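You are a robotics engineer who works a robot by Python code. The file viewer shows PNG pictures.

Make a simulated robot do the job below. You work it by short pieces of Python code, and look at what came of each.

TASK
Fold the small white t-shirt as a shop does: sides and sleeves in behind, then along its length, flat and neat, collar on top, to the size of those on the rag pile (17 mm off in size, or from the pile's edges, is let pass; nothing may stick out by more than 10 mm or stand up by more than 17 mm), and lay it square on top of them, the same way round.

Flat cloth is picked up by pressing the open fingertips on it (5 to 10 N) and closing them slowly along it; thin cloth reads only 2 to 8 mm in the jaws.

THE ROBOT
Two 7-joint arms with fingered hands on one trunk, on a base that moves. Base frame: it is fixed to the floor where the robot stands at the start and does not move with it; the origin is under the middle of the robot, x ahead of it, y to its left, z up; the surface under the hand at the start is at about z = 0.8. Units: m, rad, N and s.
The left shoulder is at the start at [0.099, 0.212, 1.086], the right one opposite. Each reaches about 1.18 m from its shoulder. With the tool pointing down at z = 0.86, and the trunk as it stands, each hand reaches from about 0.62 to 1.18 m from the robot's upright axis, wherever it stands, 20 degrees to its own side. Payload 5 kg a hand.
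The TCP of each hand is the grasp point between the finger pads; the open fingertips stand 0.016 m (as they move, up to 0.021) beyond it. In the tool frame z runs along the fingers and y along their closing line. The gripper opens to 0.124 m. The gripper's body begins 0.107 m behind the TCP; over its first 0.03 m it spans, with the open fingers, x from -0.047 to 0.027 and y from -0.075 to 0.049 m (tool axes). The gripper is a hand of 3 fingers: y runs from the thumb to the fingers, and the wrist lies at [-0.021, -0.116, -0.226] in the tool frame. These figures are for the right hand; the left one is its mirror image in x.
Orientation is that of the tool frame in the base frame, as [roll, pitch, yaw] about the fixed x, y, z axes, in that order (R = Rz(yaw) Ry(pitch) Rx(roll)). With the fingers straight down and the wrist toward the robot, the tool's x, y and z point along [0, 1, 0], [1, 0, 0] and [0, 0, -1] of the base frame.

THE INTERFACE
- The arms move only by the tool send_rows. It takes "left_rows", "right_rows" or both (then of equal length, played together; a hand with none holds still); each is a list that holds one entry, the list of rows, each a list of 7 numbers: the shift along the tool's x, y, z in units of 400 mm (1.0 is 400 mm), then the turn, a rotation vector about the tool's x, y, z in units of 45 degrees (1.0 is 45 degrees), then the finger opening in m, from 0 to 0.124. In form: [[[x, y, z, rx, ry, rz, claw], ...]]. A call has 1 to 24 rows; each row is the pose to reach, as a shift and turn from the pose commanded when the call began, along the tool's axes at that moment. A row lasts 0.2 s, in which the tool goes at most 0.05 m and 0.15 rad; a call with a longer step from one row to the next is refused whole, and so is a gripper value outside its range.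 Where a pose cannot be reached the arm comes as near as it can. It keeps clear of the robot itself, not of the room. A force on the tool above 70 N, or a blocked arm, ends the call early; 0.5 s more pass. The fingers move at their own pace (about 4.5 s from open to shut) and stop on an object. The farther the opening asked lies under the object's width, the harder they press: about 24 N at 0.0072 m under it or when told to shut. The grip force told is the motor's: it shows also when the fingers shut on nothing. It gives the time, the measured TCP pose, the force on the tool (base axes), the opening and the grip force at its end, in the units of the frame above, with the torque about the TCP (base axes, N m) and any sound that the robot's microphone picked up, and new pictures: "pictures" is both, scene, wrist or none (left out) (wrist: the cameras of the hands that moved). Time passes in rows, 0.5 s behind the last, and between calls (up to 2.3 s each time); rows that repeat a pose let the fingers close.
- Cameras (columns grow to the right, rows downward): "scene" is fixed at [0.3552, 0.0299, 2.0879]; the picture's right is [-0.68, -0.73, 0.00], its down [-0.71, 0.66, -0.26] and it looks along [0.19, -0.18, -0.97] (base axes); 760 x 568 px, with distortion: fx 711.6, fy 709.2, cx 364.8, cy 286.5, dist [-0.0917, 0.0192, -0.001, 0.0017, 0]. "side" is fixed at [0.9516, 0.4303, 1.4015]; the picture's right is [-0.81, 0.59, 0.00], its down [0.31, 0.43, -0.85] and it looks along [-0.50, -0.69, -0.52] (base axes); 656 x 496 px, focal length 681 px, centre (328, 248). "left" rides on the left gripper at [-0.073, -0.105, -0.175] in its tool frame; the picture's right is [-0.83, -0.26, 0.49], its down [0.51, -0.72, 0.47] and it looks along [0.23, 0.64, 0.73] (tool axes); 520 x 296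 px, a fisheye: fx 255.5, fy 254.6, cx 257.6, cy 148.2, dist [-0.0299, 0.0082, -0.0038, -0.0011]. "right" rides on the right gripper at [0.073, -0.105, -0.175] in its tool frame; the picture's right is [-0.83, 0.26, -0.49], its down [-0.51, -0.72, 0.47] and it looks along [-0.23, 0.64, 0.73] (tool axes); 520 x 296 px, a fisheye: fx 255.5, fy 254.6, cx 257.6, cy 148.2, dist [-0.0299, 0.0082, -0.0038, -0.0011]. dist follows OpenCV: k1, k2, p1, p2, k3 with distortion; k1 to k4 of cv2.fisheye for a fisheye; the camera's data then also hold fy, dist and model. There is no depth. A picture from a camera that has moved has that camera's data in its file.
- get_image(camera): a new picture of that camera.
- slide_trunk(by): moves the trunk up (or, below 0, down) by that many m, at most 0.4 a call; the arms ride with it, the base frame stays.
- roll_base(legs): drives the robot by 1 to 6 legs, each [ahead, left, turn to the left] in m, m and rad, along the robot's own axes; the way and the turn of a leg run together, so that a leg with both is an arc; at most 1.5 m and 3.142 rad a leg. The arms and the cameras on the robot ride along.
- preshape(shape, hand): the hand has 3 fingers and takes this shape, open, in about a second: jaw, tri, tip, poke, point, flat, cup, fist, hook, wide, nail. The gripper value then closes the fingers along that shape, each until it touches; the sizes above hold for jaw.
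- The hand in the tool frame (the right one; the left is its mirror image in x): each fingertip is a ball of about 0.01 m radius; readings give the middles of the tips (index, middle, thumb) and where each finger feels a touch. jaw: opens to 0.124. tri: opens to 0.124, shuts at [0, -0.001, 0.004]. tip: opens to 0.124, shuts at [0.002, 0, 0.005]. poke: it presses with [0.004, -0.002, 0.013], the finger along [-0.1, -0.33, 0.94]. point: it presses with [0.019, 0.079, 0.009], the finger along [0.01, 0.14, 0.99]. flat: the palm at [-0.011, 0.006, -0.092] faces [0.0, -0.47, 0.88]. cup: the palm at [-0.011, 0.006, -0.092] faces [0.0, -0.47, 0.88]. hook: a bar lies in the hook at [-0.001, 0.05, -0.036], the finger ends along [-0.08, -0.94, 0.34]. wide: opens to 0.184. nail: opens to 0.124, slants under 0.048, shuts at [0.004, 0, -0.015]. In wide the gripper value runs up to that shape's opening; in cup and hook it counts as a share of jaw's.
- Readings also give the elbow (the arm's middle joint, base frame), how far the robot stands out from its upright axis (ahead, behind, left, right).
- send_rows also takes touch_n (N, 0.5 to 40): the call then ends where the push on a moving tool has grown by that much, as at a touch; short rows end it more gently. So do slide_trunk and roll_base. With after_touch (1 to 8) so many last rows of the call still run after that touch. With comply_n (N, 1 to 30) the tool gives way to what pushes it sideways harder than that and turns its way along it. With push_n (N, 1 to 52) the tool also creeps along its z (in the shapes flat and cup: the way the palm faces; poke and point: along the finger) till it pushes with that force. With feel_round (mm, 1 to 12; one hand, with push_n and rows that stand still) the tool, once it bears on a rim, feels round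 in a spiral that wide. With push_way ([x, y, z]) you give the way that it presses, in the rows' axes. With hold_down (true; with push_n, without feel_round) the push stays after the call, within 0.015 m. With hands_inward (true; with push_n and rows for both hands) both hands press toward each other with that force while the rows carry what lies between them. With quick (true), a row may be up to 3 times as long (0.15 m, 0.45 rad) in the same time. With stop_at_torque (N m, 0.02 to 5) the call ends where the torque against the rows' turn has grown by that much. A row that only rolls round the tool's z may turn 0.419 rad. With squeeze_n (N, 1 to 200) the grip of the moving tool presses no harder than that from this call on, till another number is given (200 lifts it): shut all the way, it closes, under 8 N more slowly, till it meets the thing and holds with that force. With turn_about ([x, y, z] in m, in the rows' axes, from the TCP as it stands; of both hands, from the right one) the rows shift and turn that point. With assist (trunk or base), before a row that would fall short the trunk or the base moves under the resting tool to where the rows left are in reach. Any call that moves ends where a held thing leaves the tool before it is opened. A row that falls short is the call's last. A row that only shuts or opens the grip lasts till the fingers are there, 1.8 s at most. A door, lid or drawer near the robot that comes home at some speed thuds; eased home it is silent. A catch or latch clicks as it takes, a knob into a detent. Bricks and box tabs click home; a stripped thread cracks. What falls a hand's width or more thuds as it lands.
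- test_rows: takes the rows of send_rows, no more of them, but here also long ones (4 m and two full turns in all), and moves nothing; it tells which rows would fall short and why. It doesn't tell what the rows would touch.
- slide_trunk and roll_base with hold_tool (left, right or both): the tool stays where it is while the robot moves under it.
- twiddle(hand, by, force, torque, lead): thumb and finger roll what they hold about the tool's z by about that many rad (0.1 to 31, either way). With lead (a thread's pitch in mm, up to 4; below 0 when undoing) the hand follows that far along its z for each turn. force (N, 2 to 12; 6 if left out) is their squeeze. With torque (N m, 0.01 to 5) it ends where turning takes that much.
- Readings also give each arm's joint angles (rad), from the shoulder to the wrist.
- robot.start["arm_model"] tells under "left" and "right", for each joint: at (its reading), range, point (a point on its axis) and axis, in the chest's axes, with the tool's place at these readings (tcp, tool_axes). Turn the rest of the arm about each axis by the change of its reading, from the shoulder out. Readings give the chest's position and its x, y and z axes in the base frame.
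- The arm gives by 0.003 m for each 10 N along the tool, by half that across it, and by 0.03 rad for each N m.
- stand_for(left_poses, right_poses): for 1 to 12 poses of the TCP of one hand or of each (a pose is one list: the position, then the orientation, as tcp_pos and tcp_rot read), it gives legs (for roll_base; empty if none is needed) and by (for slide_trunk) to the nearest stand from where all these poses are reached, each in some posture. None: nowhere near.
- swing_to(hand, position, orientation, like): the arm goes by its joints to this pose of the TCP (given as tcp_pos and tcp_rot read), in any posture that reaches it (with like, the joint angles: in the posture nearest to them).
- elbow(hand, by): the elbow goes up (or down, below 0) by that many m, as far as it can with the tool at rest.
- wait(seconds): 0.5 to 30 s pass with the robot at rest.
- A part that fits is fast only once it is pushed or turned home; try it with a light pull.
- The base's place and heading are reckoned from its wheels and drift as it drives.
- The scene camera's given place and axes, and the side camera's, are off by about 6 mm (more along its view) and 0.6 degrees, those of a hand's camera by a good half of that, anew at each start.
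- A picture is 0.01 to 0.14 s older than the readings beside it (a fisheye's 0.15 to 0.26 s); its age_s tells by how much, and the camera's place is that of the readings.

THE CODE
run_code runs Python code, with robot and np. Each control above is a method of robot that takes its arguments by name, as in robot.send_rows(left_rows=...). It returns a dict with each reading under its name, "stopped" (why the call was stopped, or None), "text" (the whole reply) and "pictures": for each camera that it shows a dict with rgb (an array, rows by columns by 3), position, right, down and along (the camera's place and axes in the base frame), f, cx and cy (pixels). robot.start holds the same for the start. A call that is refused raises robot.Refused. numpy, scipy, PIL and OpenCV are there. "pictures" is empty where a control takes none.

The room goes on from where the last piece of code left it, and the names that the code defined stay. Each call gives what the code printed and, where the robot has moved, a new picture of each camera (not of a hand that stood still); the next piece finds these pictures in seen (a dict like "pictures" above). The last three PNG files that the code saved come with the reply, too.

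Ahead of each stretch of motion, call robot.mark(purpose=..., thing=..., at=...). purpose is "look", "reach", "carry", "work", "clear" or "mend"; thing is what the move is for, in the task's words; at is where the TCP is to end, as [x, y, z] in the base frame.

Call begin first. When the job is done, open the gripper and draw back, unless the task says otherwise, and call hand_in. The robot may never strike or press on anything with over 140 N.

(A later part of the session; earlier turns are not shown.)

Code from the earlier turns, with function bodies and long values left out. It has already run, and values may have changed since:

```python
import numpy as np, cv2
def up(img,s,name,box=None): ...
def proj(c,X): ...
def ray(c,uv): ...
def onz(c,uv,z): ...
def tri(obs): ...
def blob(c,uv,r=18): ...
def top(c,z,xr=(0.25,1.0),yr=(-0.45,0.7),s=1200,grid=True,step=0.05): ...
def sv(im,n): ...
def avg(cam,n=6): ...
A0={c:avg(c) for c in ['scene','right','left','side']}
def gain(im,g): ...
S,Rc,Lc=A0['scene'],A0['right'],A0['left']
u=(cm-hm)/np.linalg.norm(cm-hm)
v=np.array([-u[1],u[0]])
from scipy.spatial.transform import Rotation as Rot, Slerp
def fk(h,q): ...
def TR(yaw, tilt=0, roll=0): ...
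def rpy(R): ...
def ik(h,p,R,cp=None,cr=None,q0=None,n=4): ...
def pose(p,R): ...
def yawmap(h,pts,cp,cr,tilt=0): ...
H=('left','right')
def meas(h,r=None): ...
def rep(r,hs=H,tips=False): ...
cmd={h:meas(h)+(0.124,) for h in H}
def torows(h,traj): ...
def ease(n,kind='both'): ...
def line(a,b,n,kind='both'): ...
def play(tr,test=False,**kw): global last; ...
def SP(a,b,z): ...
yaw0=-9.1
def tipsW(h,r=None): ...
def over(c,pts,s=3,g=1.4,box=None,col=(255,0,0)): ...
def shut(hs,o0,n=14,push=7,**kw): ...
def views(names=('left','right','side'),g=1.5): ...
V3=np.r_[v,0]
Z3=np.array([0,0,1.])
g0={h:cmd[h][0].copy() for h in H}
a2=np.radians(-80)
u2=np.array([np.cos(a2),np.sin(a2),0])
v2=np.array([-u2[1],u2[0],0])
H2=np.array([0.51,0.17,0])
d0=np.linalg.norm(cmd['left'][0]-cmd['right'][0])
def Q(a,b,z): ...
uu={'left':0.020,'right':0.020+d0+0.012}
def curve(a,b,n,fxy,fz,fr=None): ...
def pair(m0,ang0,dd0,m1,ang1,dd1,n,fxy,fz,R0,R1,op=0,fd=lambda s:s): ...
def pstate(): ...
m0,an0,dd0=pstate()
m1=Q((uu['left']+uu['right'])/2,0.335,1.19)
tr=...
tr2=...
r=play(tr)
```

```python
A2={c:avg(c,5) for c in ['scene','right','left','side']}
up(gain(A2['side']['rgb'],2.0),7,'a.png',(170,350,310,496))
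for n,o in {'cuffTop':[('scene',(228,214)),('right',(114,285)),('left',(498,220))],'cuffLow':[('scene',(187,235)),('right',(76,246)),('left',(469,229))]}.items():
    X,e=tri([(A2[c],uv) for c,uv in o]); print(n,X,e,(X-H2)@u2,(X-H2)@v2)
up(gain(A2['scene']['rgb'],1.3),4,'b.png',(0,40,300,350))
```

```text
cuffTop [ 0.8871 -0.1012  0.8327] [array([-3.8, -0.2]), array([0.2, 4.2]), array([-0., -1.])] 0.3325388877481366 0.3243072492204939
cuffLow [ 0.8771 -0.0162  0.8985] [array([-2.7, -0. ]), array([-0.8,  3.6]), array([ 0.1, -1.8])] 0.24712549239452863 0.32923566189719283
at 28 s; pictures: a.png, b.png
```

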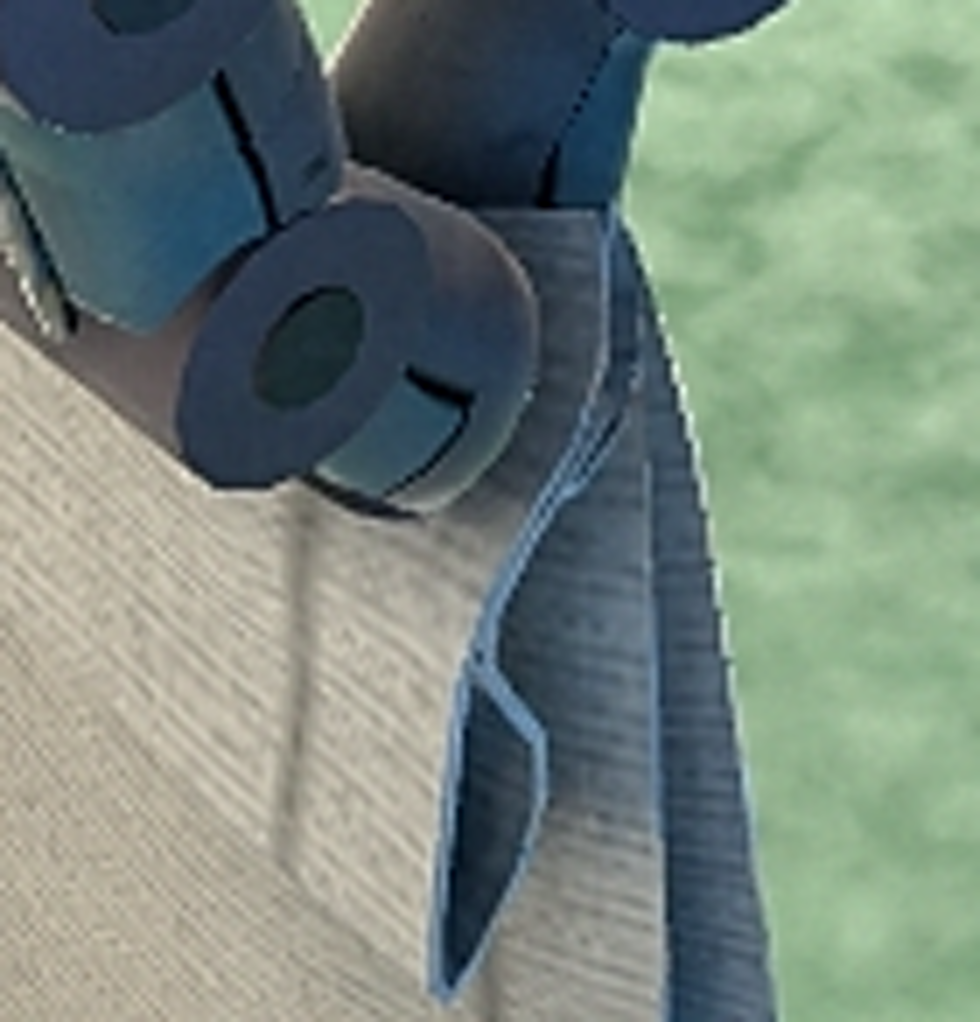

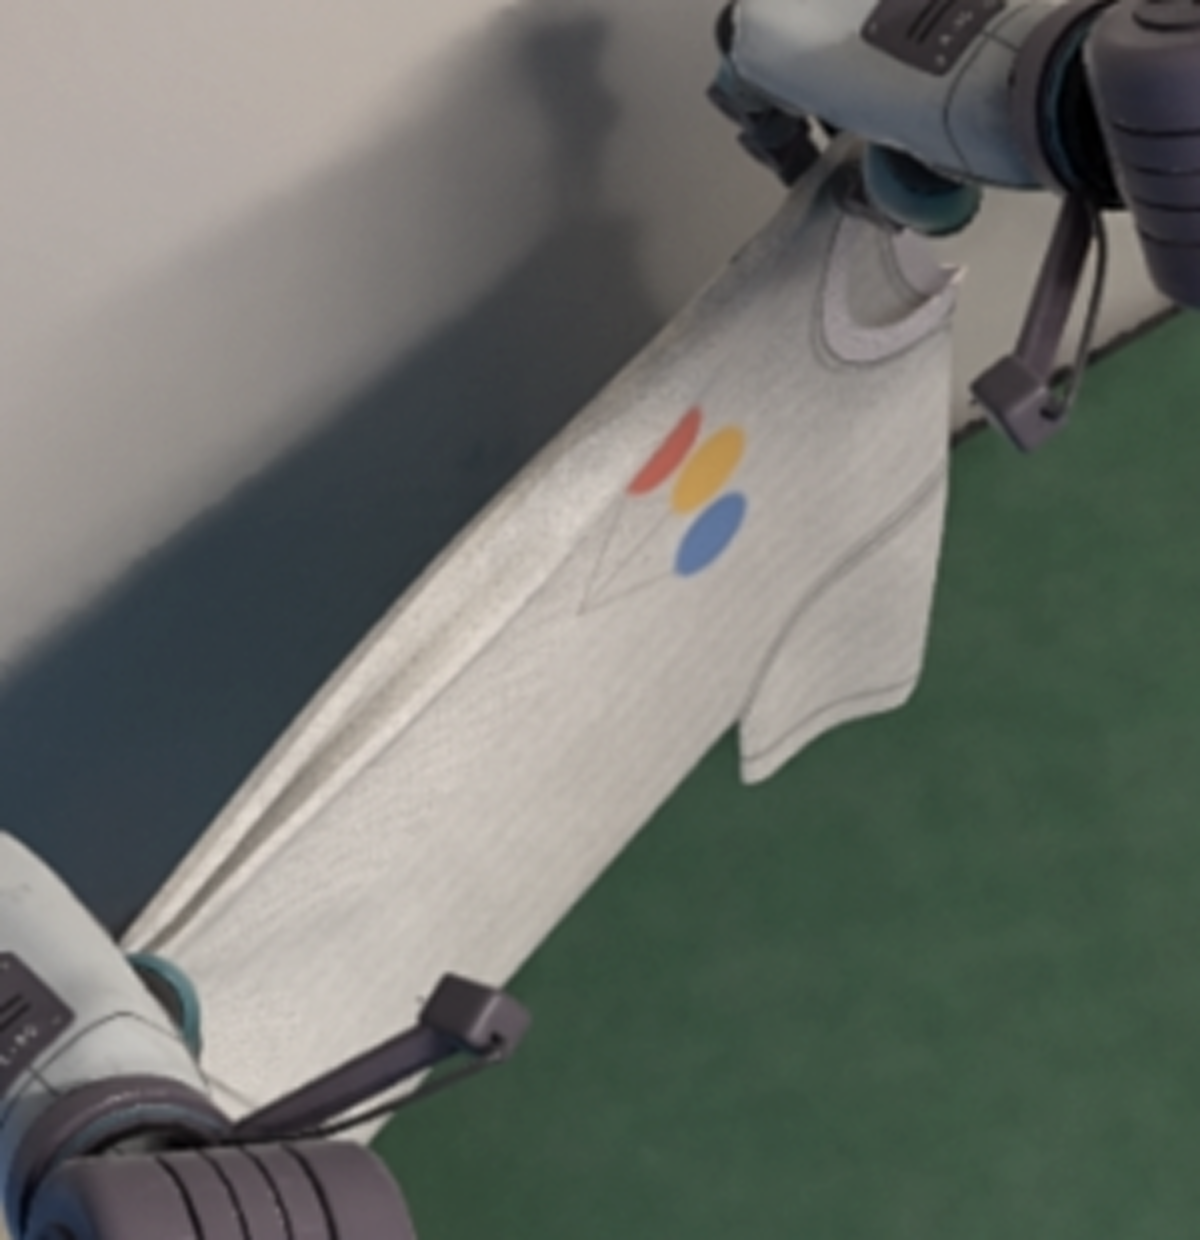

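```python
from scipy.interpolate import PchipInterpolator
def resample(P_,n,kind='both'):
    P_=np.array(P_,float); s=np.r_[0,np.cumsum(np.linalg.norm(np.diff(P_[:,:2],axis=0),axis=1))]
    return PchipInterpolator(s/s[-1],P_)(ease(n,kind))
# (height, pull toward the robot, tilt, extra tension)
wp=[(0.385,0,20,0.012),(0.352,0.006,20,0.012),(0.33,0.035,21,0.012),(0.30,0.075,22,0.012),(0.25,0.13,24,0.012),(0.15,0.23,29,0.011),(0.08,0.295,33,0.010),(0.045,0.323,35,0.008)]
pp=resample(wp,22)
um=(uu['left']+uu['right'])/2
tr={h:[(Q(um+sg*(d0+e)/2,0.335-D,0.805+hh),TR(10,t),0) for hh,D,t,e in pp] for h,sg in(('left',-1),('right',1))}
print(play(tr,test=True))
robot.mark(purpose='work',thing='small white t-shirt',at=tr['left'][-1][0].tolist())
r=play(tr); rep(r,tips=True)
views()
```

```text
every row is in reach
left fingertips at the last pose, as now bent (base frame): [[0.538, 0.145, 0.848], [0.532, 0.167, 0.847], [0.521, 0.15, 0.839]]
right fingertips at the last pose, as now bent (base frame): [[0.604, -0.218, 0.85], [0.607, -0.242, 0.85], [0.587, -0.228, 0.841]]
t 32.7 stopped None
  left [0.5257 0.1507 0.8455] yaw 9.8 z [ 0.567  0.098 -0.818] F [0.4, 0.1, 0.3] op 0.0038 gf 24.2 [[-0.0079, 0.0106, 0.0048], [0.0148, 0.0089, 0.0041], [0.0002, -0.0077, 0.0023]]
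  right [ 0.5923 -0.2292  0.846 ] yaw 10.1 z [ 0.567  0.103 -0.818] F [0.0, 0.6, 0.3] op 0.0097 gf 23.9 [[0.0092, 0.0132, 0.0042], [-0.0147, 0.0121, 0.003], [0.0026, -0.0071, 0.0009]]
   {"left joints allow a turn about the tool's z of": [5.411, -2.269], "right joints allow a turn about the tool's z of": [0.873, -1.92]}
at 33 s; pictures: scene, right, left, side, a.png, b.png, c.png
```

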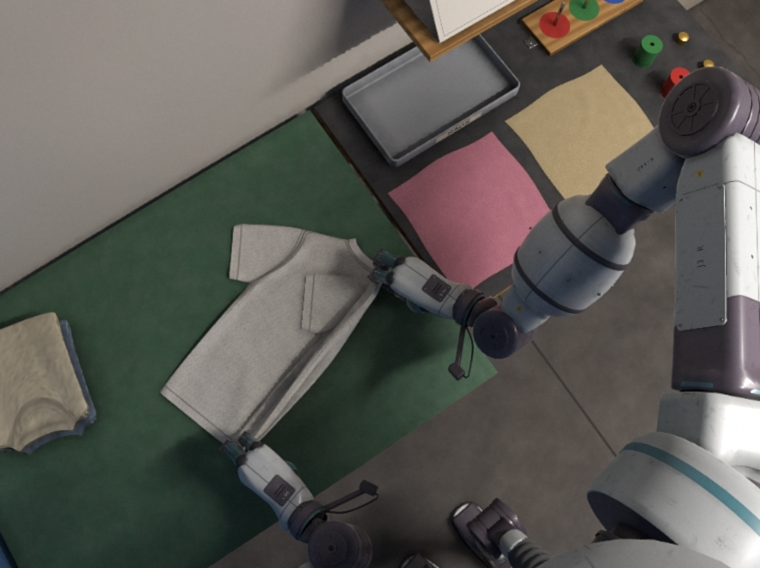

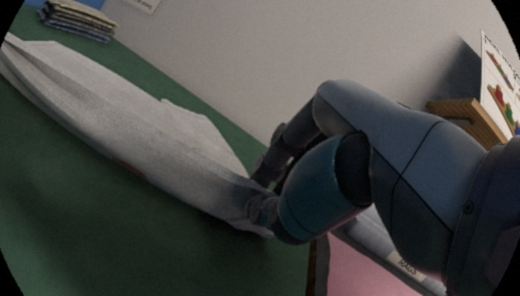

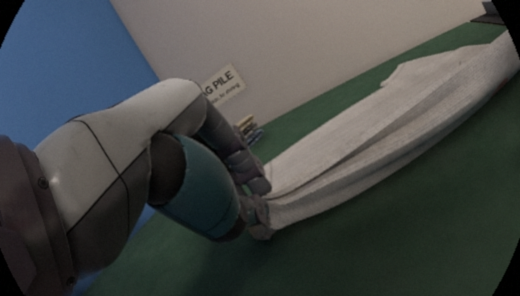

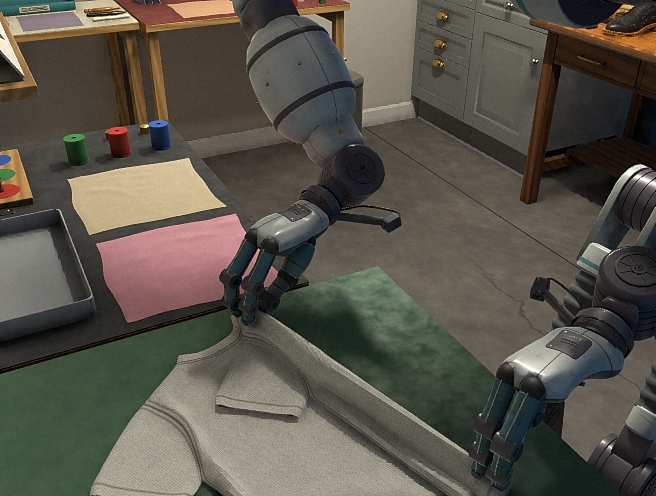

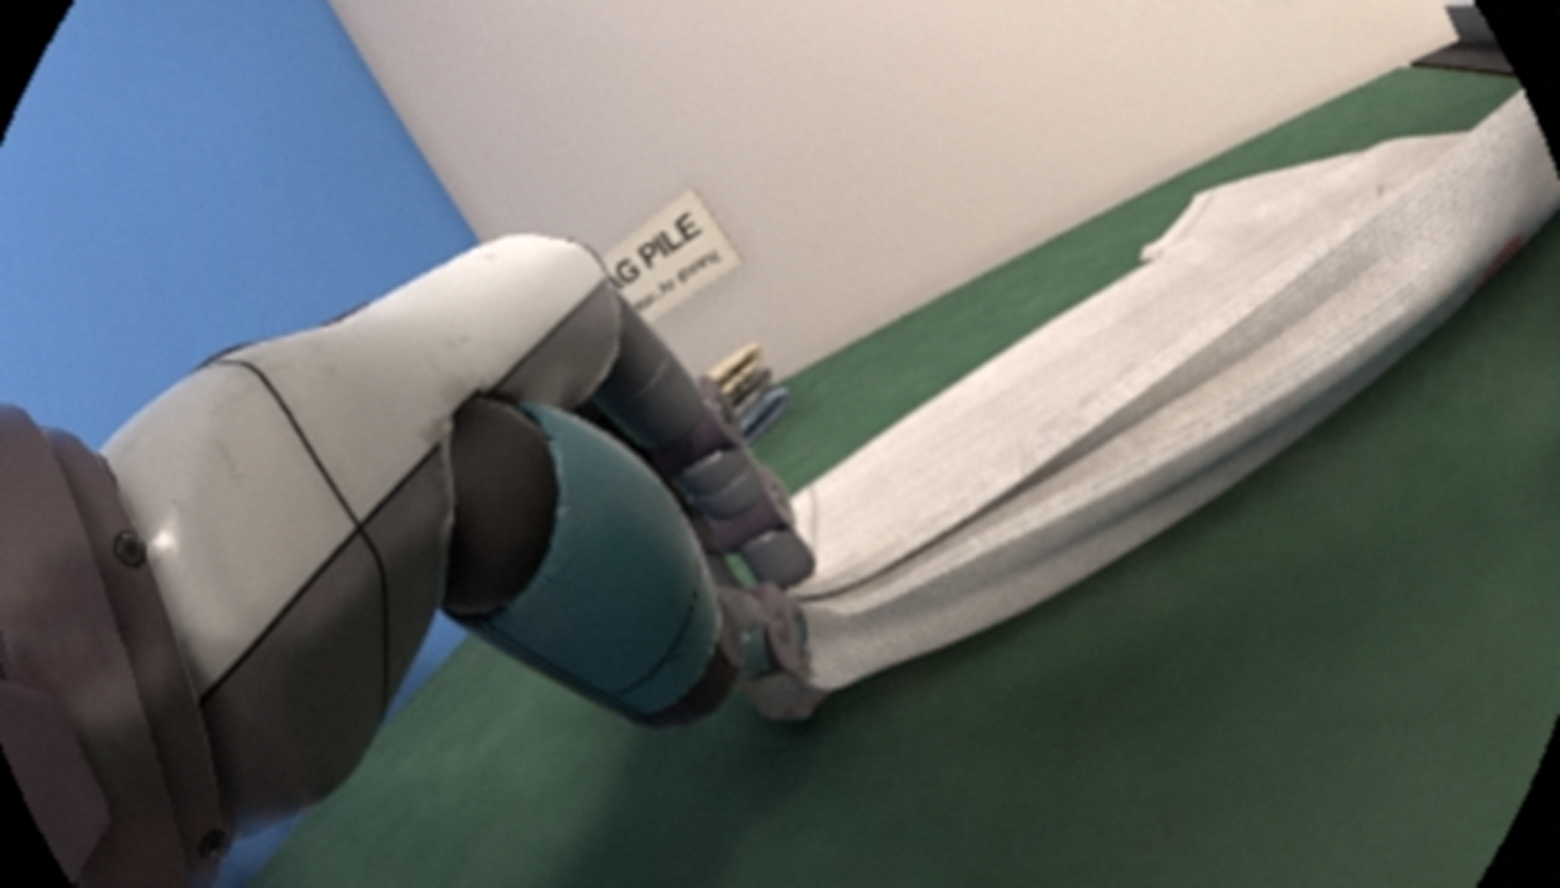

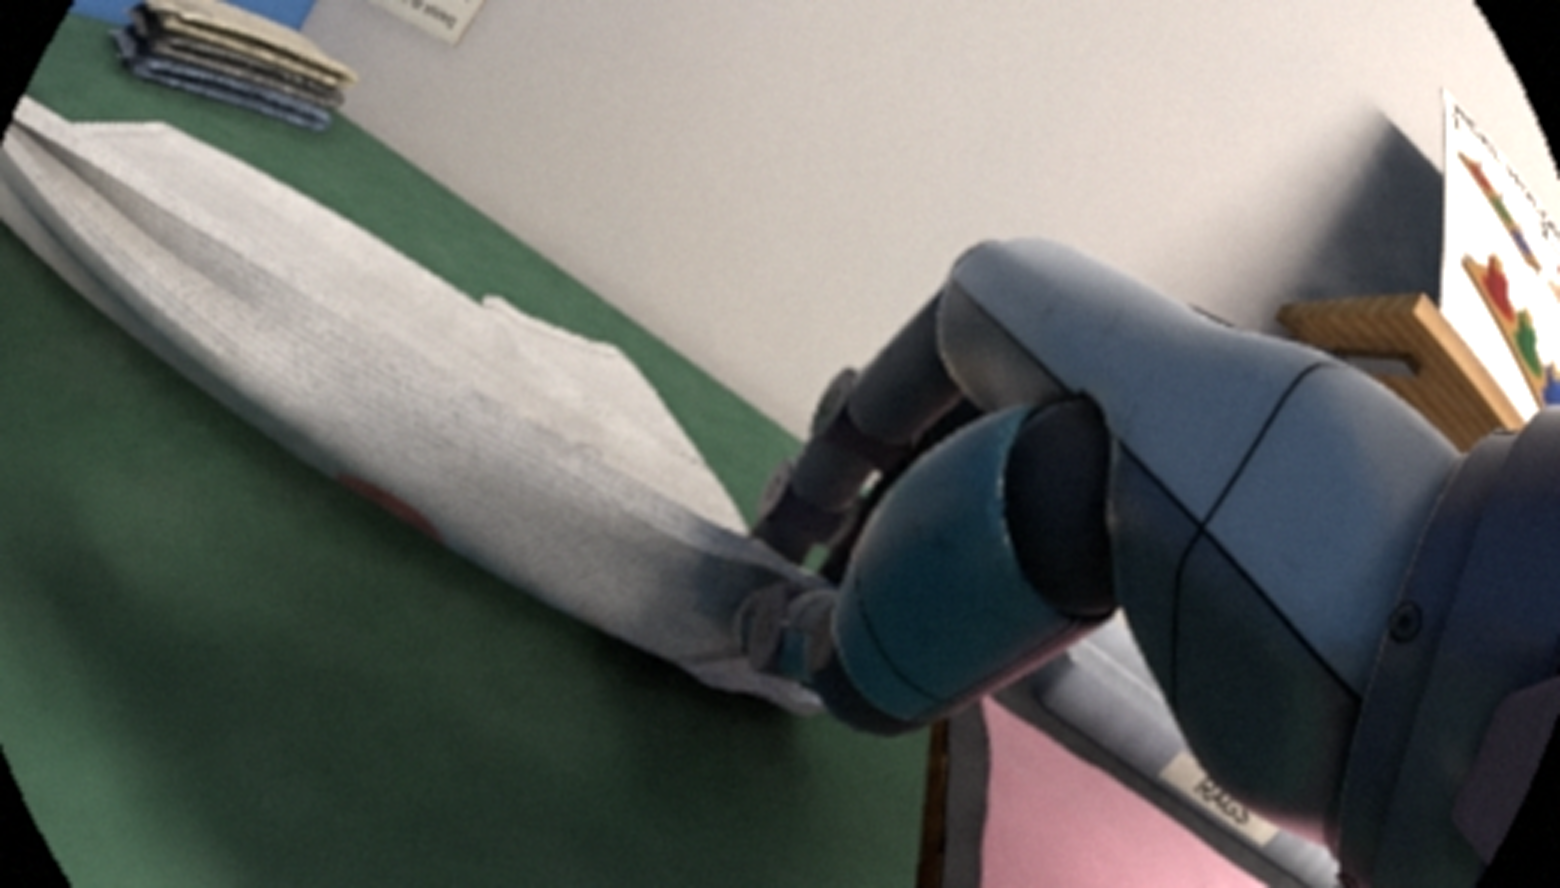

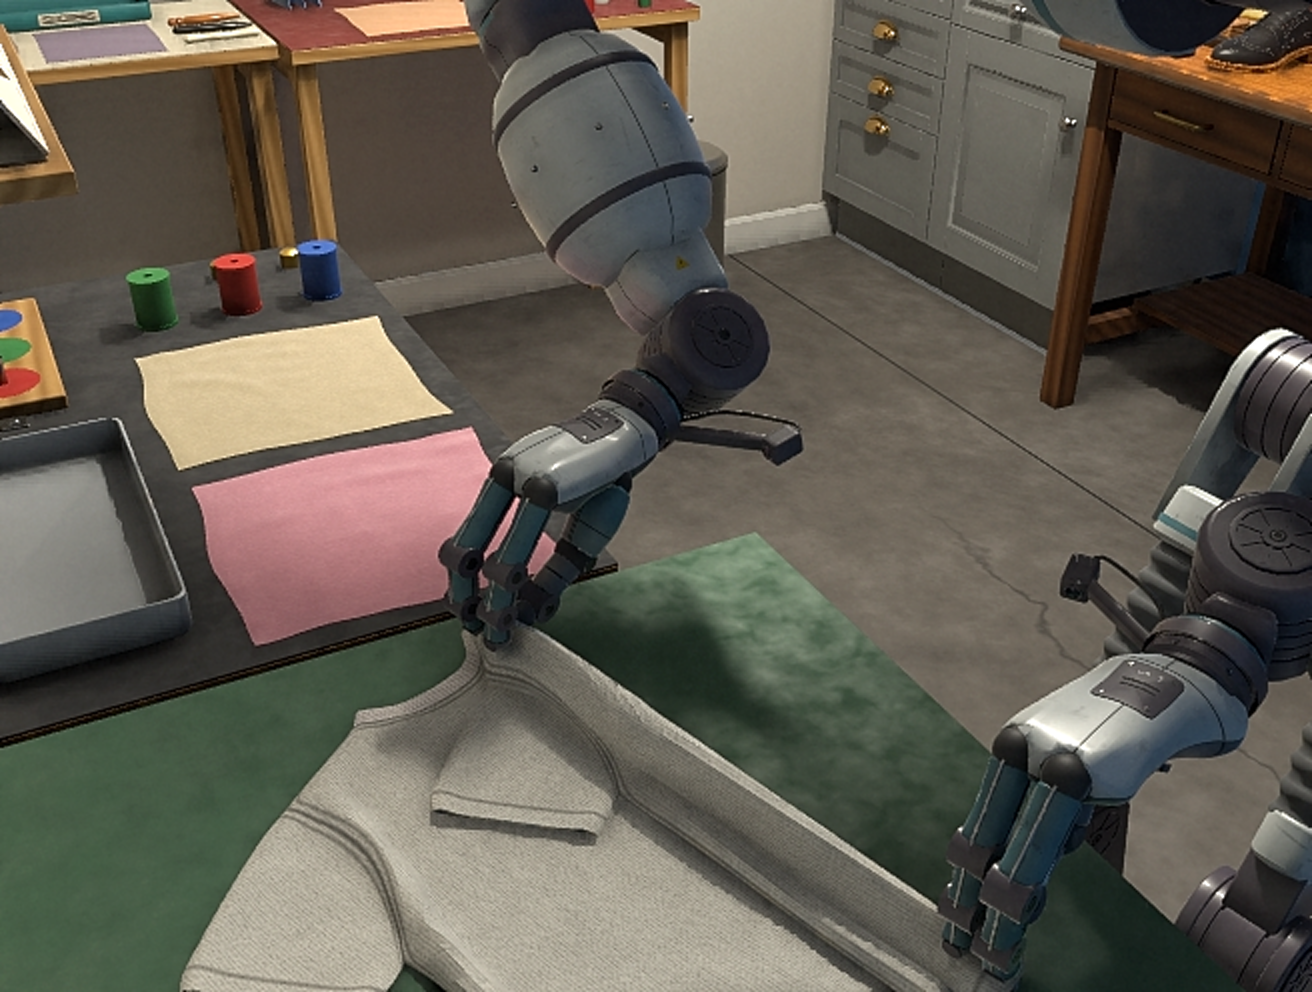

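```python
def topf(c,z,O,e1,e2,ar,br,s=2400,step=0.05,g=1.3,grid=True):
    # picture right = e1, picture up = e2
    a=np.arange(ar[0],ar[1],1/s); b=np.arange(br[1],br[0],-1/s); A_,B_=np.meshgrid(a,b)
    pts=O[None]*[1,1,0]+A_.reshape(-1,1)*e1+B_.reshape(-1,1)*e2+z*Z3
    uv=proj(c,pts).astype(np.float32).reshape(A_.shape+(2,))
    im=cv2.remap(gain(c['rgb'],g),uv[...,0],uv[...,1],cv2.INTER_CUBIC)
    if not grid: return im
    ov=im.copy()
    for x in np.arange(np.ceil(ar[0]/step)*step,ar[1],step):
        k=int(round((x-ar[0])*s)); cv2.line(ov,(k,0),(k,im.shape[0]),(255,255,0),1)
    for y in np.arange(np.ceil(br[0]/step)*step,br[1],step):
        k=int(round((br[1]-y)*s)); cv2.line(ov,(0,k),(im.shape[1],k),(255,255,0),1)
    im=cv2.addWeighted(im,0.7,ov,0.3,0)
    for x in np.arange(np.ceil(ar[0]/step)*step,ar[1],step): cv2.putText(im,'%.3f'%x,(int((x-ar[0])*s)+2,14),0,0.5,(255,255,0),1)
    for y in np.arange(np.ceil(br[0]/step)*step,br[1],step): cv2.putText(im,'%.3f'%y,(0,int((br[1]-y)*s)-2),0,0.5,(255,255,0),1)
    return im
A3={c:avg(c,5) for c in ['scene','right','left','side']}
sv(topf(A3['scene'],0.805,H2,u2,v2,(-0.06,0.5),(-0.07,0.37)),'a.png')
sv(topf(A3['side'],0.805,H2,u2,v2,(-0.06,0.5),(-0.07,0.37),g=1.1),'b.png')
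up(gain(A3['right']['rgb'],1.8),10,'c.png',(20,0,140,60))
```

```text
at 33 s; pictures: a.png, b.png, c.png
```

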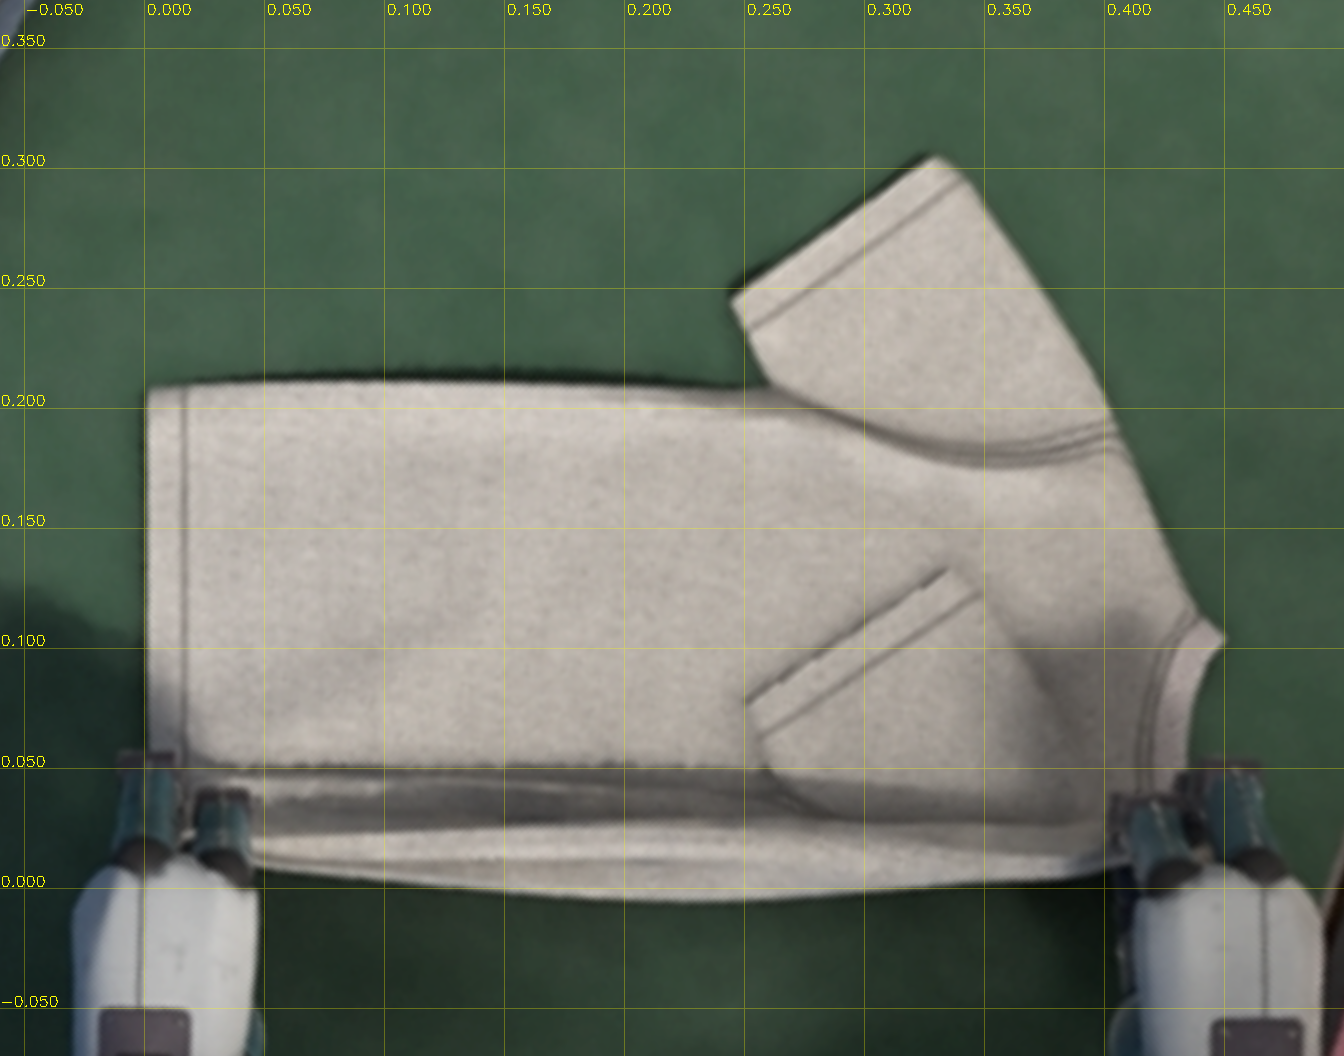

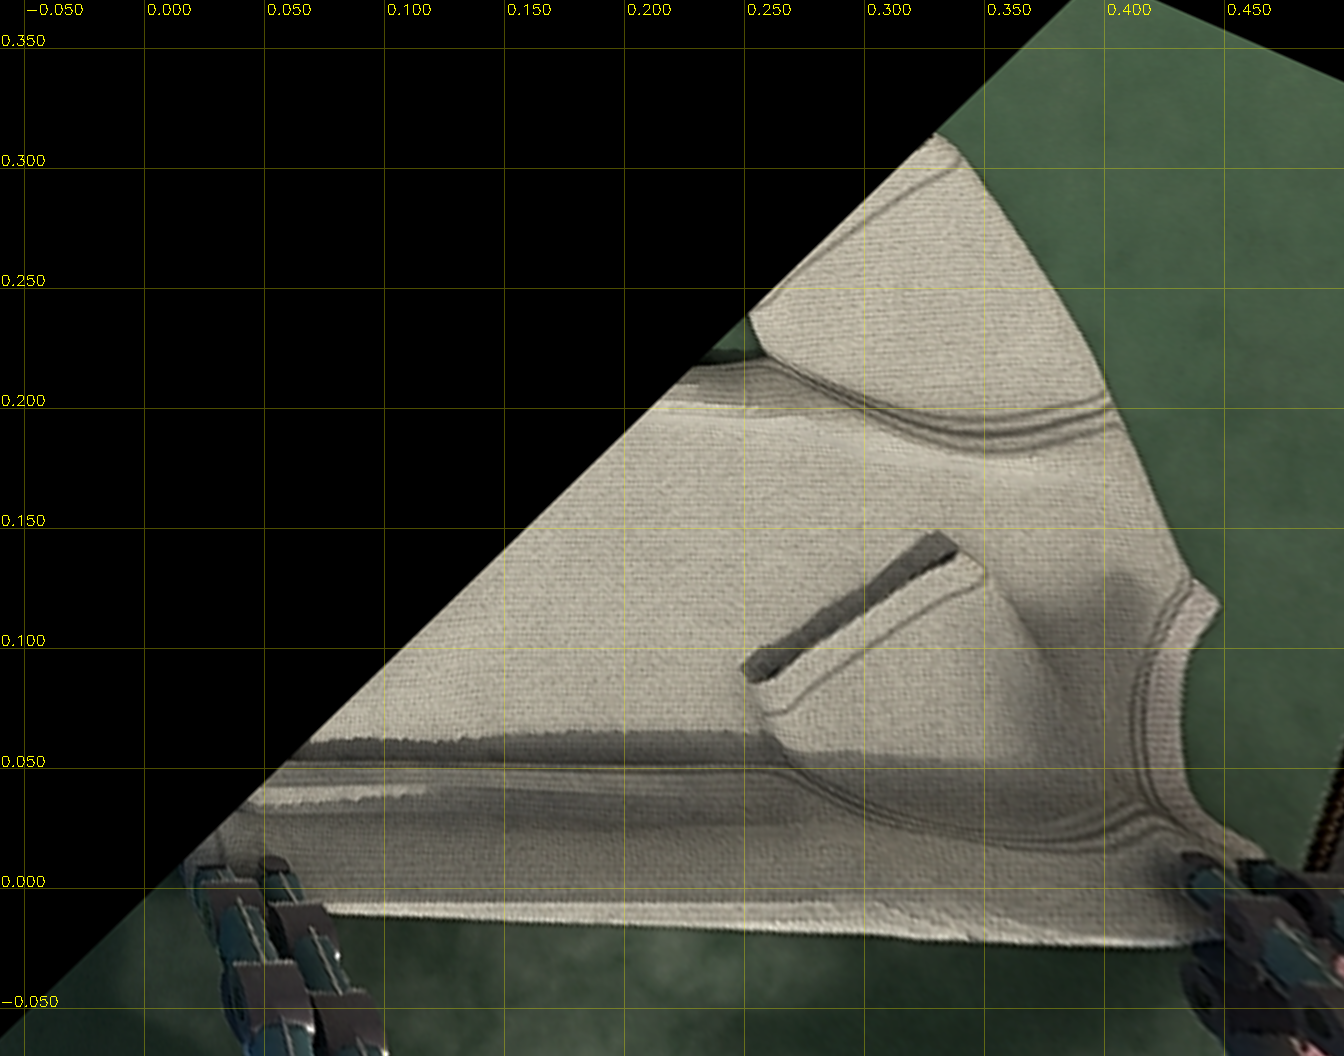

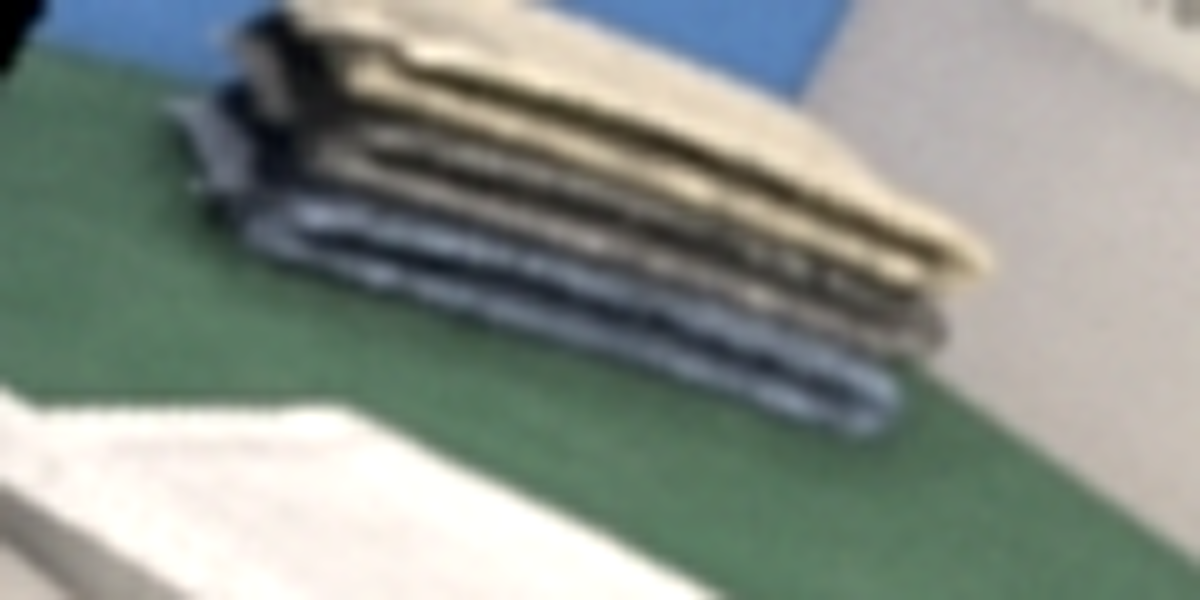

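```python
wp=[(0.045,0.323,35,0.008),(0.036,0.345,36,0.008),(0.028,0.362,37,0.006),(0.0245,0.372,38,0.004)]
pp=resample(wp,6)
tr={h:[(Q(um+sg*(d0+e)/2,0.335-D,0.805+hh),TR(10,t),0) for hh,D,t,e in pp] for h,sg in(('left',-1),('right',1))}
print(play(tr,test=True))
robot.mark(purpose='work',thing='small white t-shirt',at=tr['left'][-1][0].tolist())
r=play(tr); rep(r,tips=True)
def tops(ar=(-0.06,0.5),br=(-0.11,0.33),z=0.805,third='left'):
    global AA
    AA={c:avg(c,5) for c in ['scene','right','left','side']}
    sv(topf(AA['scene'],z,H2,u2,v2,ar,br),'a.png')
    up(gain(AA['side']['rgb'],1.15),2.5,'b.png',(60,230,656,496))
    if third: up(gain(AA[third]['rgb'],1.5),3,'c.png')
tops()
```

```text
every row is in reach
left fingertips at the last pose, as now bent (base frame): [[0.491, 0.135, 0.827], [0.485, 0.157, 0.826], [0.474, 0.14, 0.818]]
right fingertips at the last pose, as now bent (base frame): [[0.555, -0.225, 0.83], [0.558, -0.249, 0.83], [0.539, -0.235, 0.82]]
t 35.0 stopped None
  left [0.478  0.1406 0.8242] yaw 10.2 z [ 0.607  0.102 -0.788] F [0.3, 0.7, 0.6] op 0.0038 gf 24.3 [[-0.0079, 0.0106, 0.0048], [0.0148, 0.0089, 0.0041], [0.0002, -0.0077, 0.0023]]
  right [ 0.5437 -0.2355  0.8254] yaw 9.8 z [ 0.609  0.109 -0.786] F [0.0, 0.6, 0.1] op 0.0097 gf 23.9 [[0.0092, 0.0132, 0.0042], [-0.0147, 0.0121, 0.003], [0.0026, -0.0071, 0.0009]]
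   {"left joints allow a turn about the tool's z of": [5.236, -1.745], "right joints allow a turn about the tool's z of": [0.698, -2.269]}
at 35 s; pictures: scene, right, left, side, a.png, b.png, c.png
```

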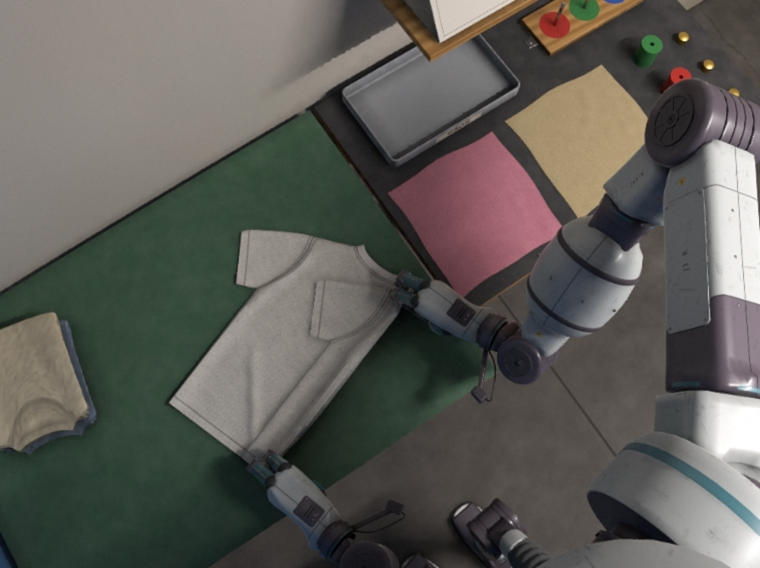

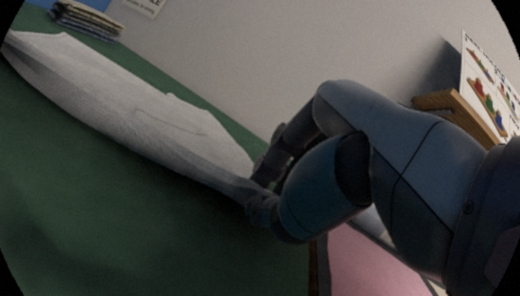

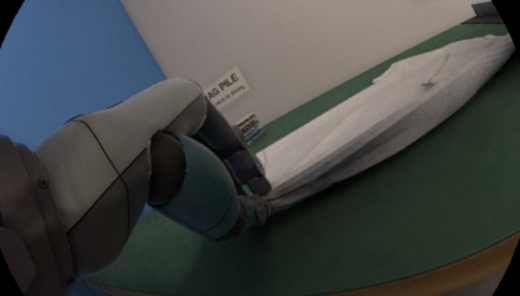

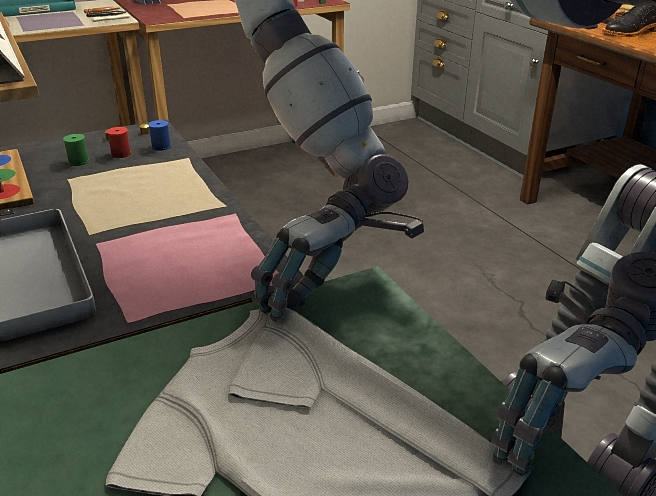

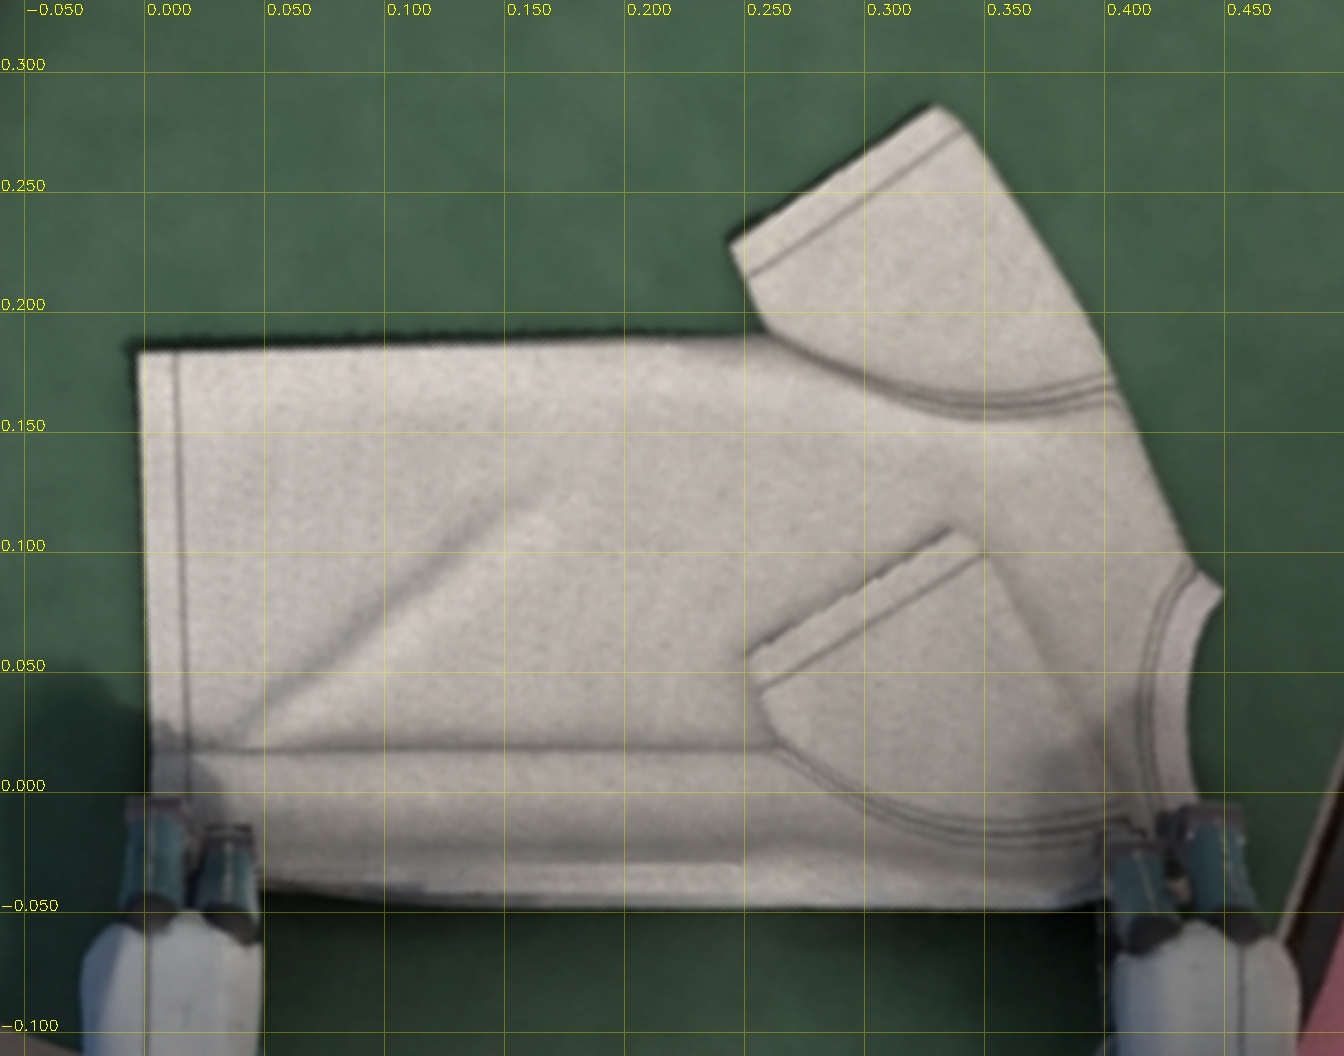

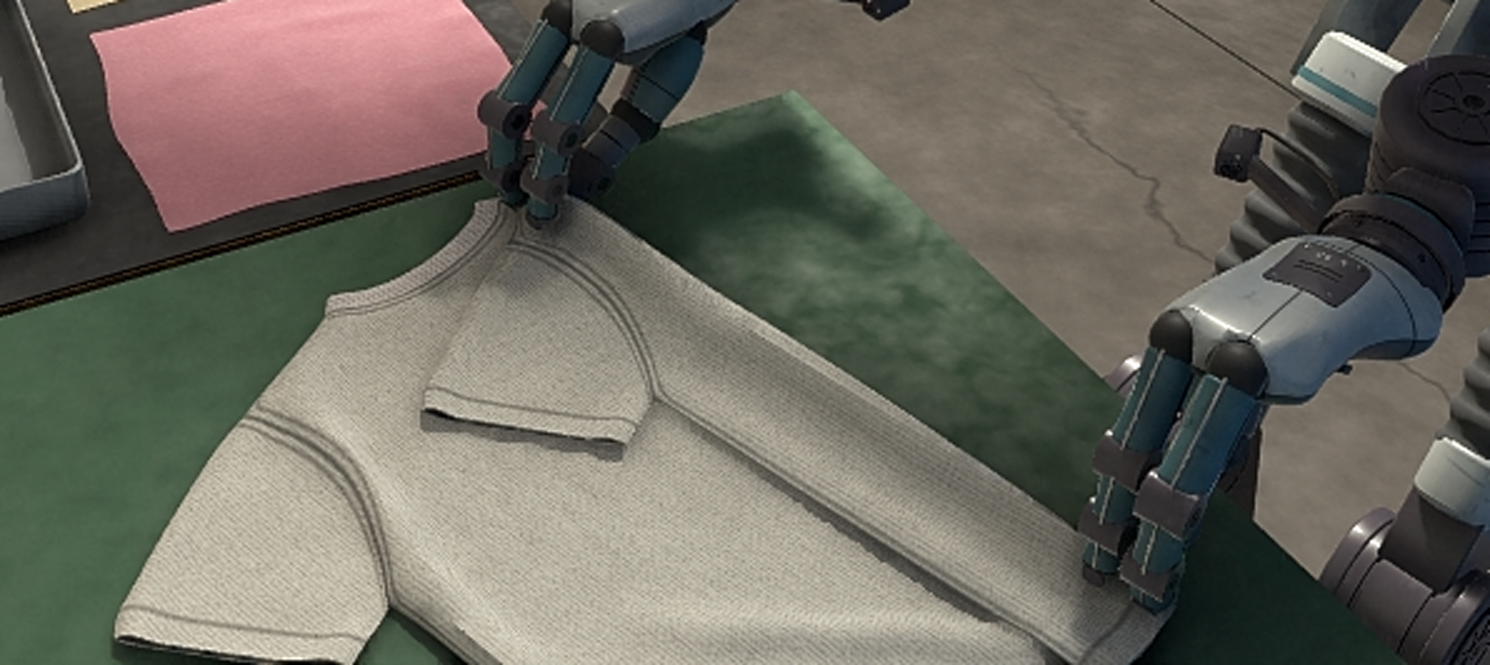

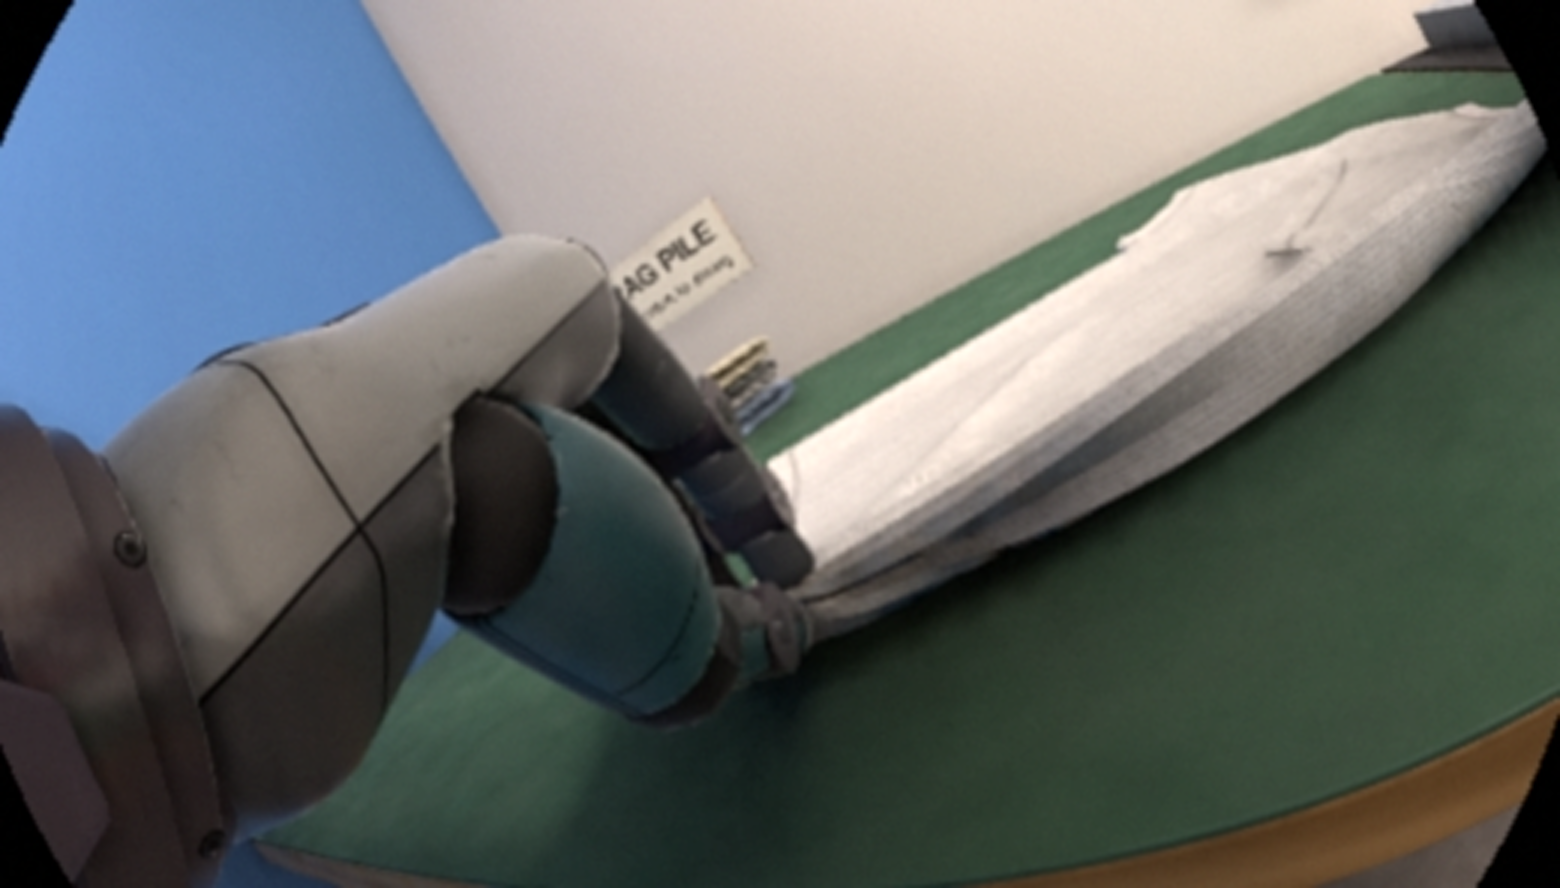

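```python
def rel(h,steps,e):  # steps: (along e, up, opening)
    p,R,_=cmd[h]; return [(p+a*e+z*Z3,R,o) for a,z,o in steps]
st=[(-0.001,0.001,0.012),(-0.002,0.002,0.017),(-0.004,0.003,0.022),(-0.007,0.0045,0.027),(-0.012,0.006,0.032),(-0.02,0.008,0.036),(-0.03,0.012,0.04),(-0.04,0.022,0.044),(-0.047,0.04,0.045),(-0.05,0.06,0.045)]
tr={h:rel(h,st,v2) for h in H}
print(play(tr,test=True))
robot.mark(purpose='clear',thing='small white t-shirt',at=tr['left'][-1][0].tolist())
r=play(tr); rep(r)
tops()
```

```text
left hand would fall short: row 10 (row 10: joint 4 at its end (1 is at the shoulder); short by 0.017 m and 0.0 rad; the last pose is in reach with the trunk moved by 0.05 m; with assist the robot looks for a place from which the rows are in reach)
left fingertips at the last pose, as now bent (base frame): [[0.441, 0.126, 0.887], [0.435, 0.148, 0.886], [0.424, 0.131, 0.878]]
right fingertips at the last pose, as now bent (base frame): [[0.506, -0.233, 0.89], [0.508, -0.257, 0.89], [0.49, -0.243, 0.88]]
t 37.6 stopped None
  left [0.4314 0.1323 0.8675] yaw 9.8 z [ 0.609  0.105 -0.786] F [0.1, 0.9, 0.3] op 0.0435 gf 0.1 
  right [ 0.4947 -0.2444  0.8854] yaw 9.9 z [ 0.608  0.11  -0.787] F [-0.1, 0.1, -0.3] op 0.0424 gf 0.0 
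   {'left hand out of reach, approached as far as the arm can': 'row 10 (row 10: joint 4 at its end (1 is at the shoulder); short by 0.017 m and 0.0 rad)', "left joints allow a turn about the tool's z of": [0.0, -1.571], "right joints allow a turn about the tool's z of": [0.524, -2.269]}
at 38 s; pictures: scene, right, left, side, a.png, b.png, c.png
```

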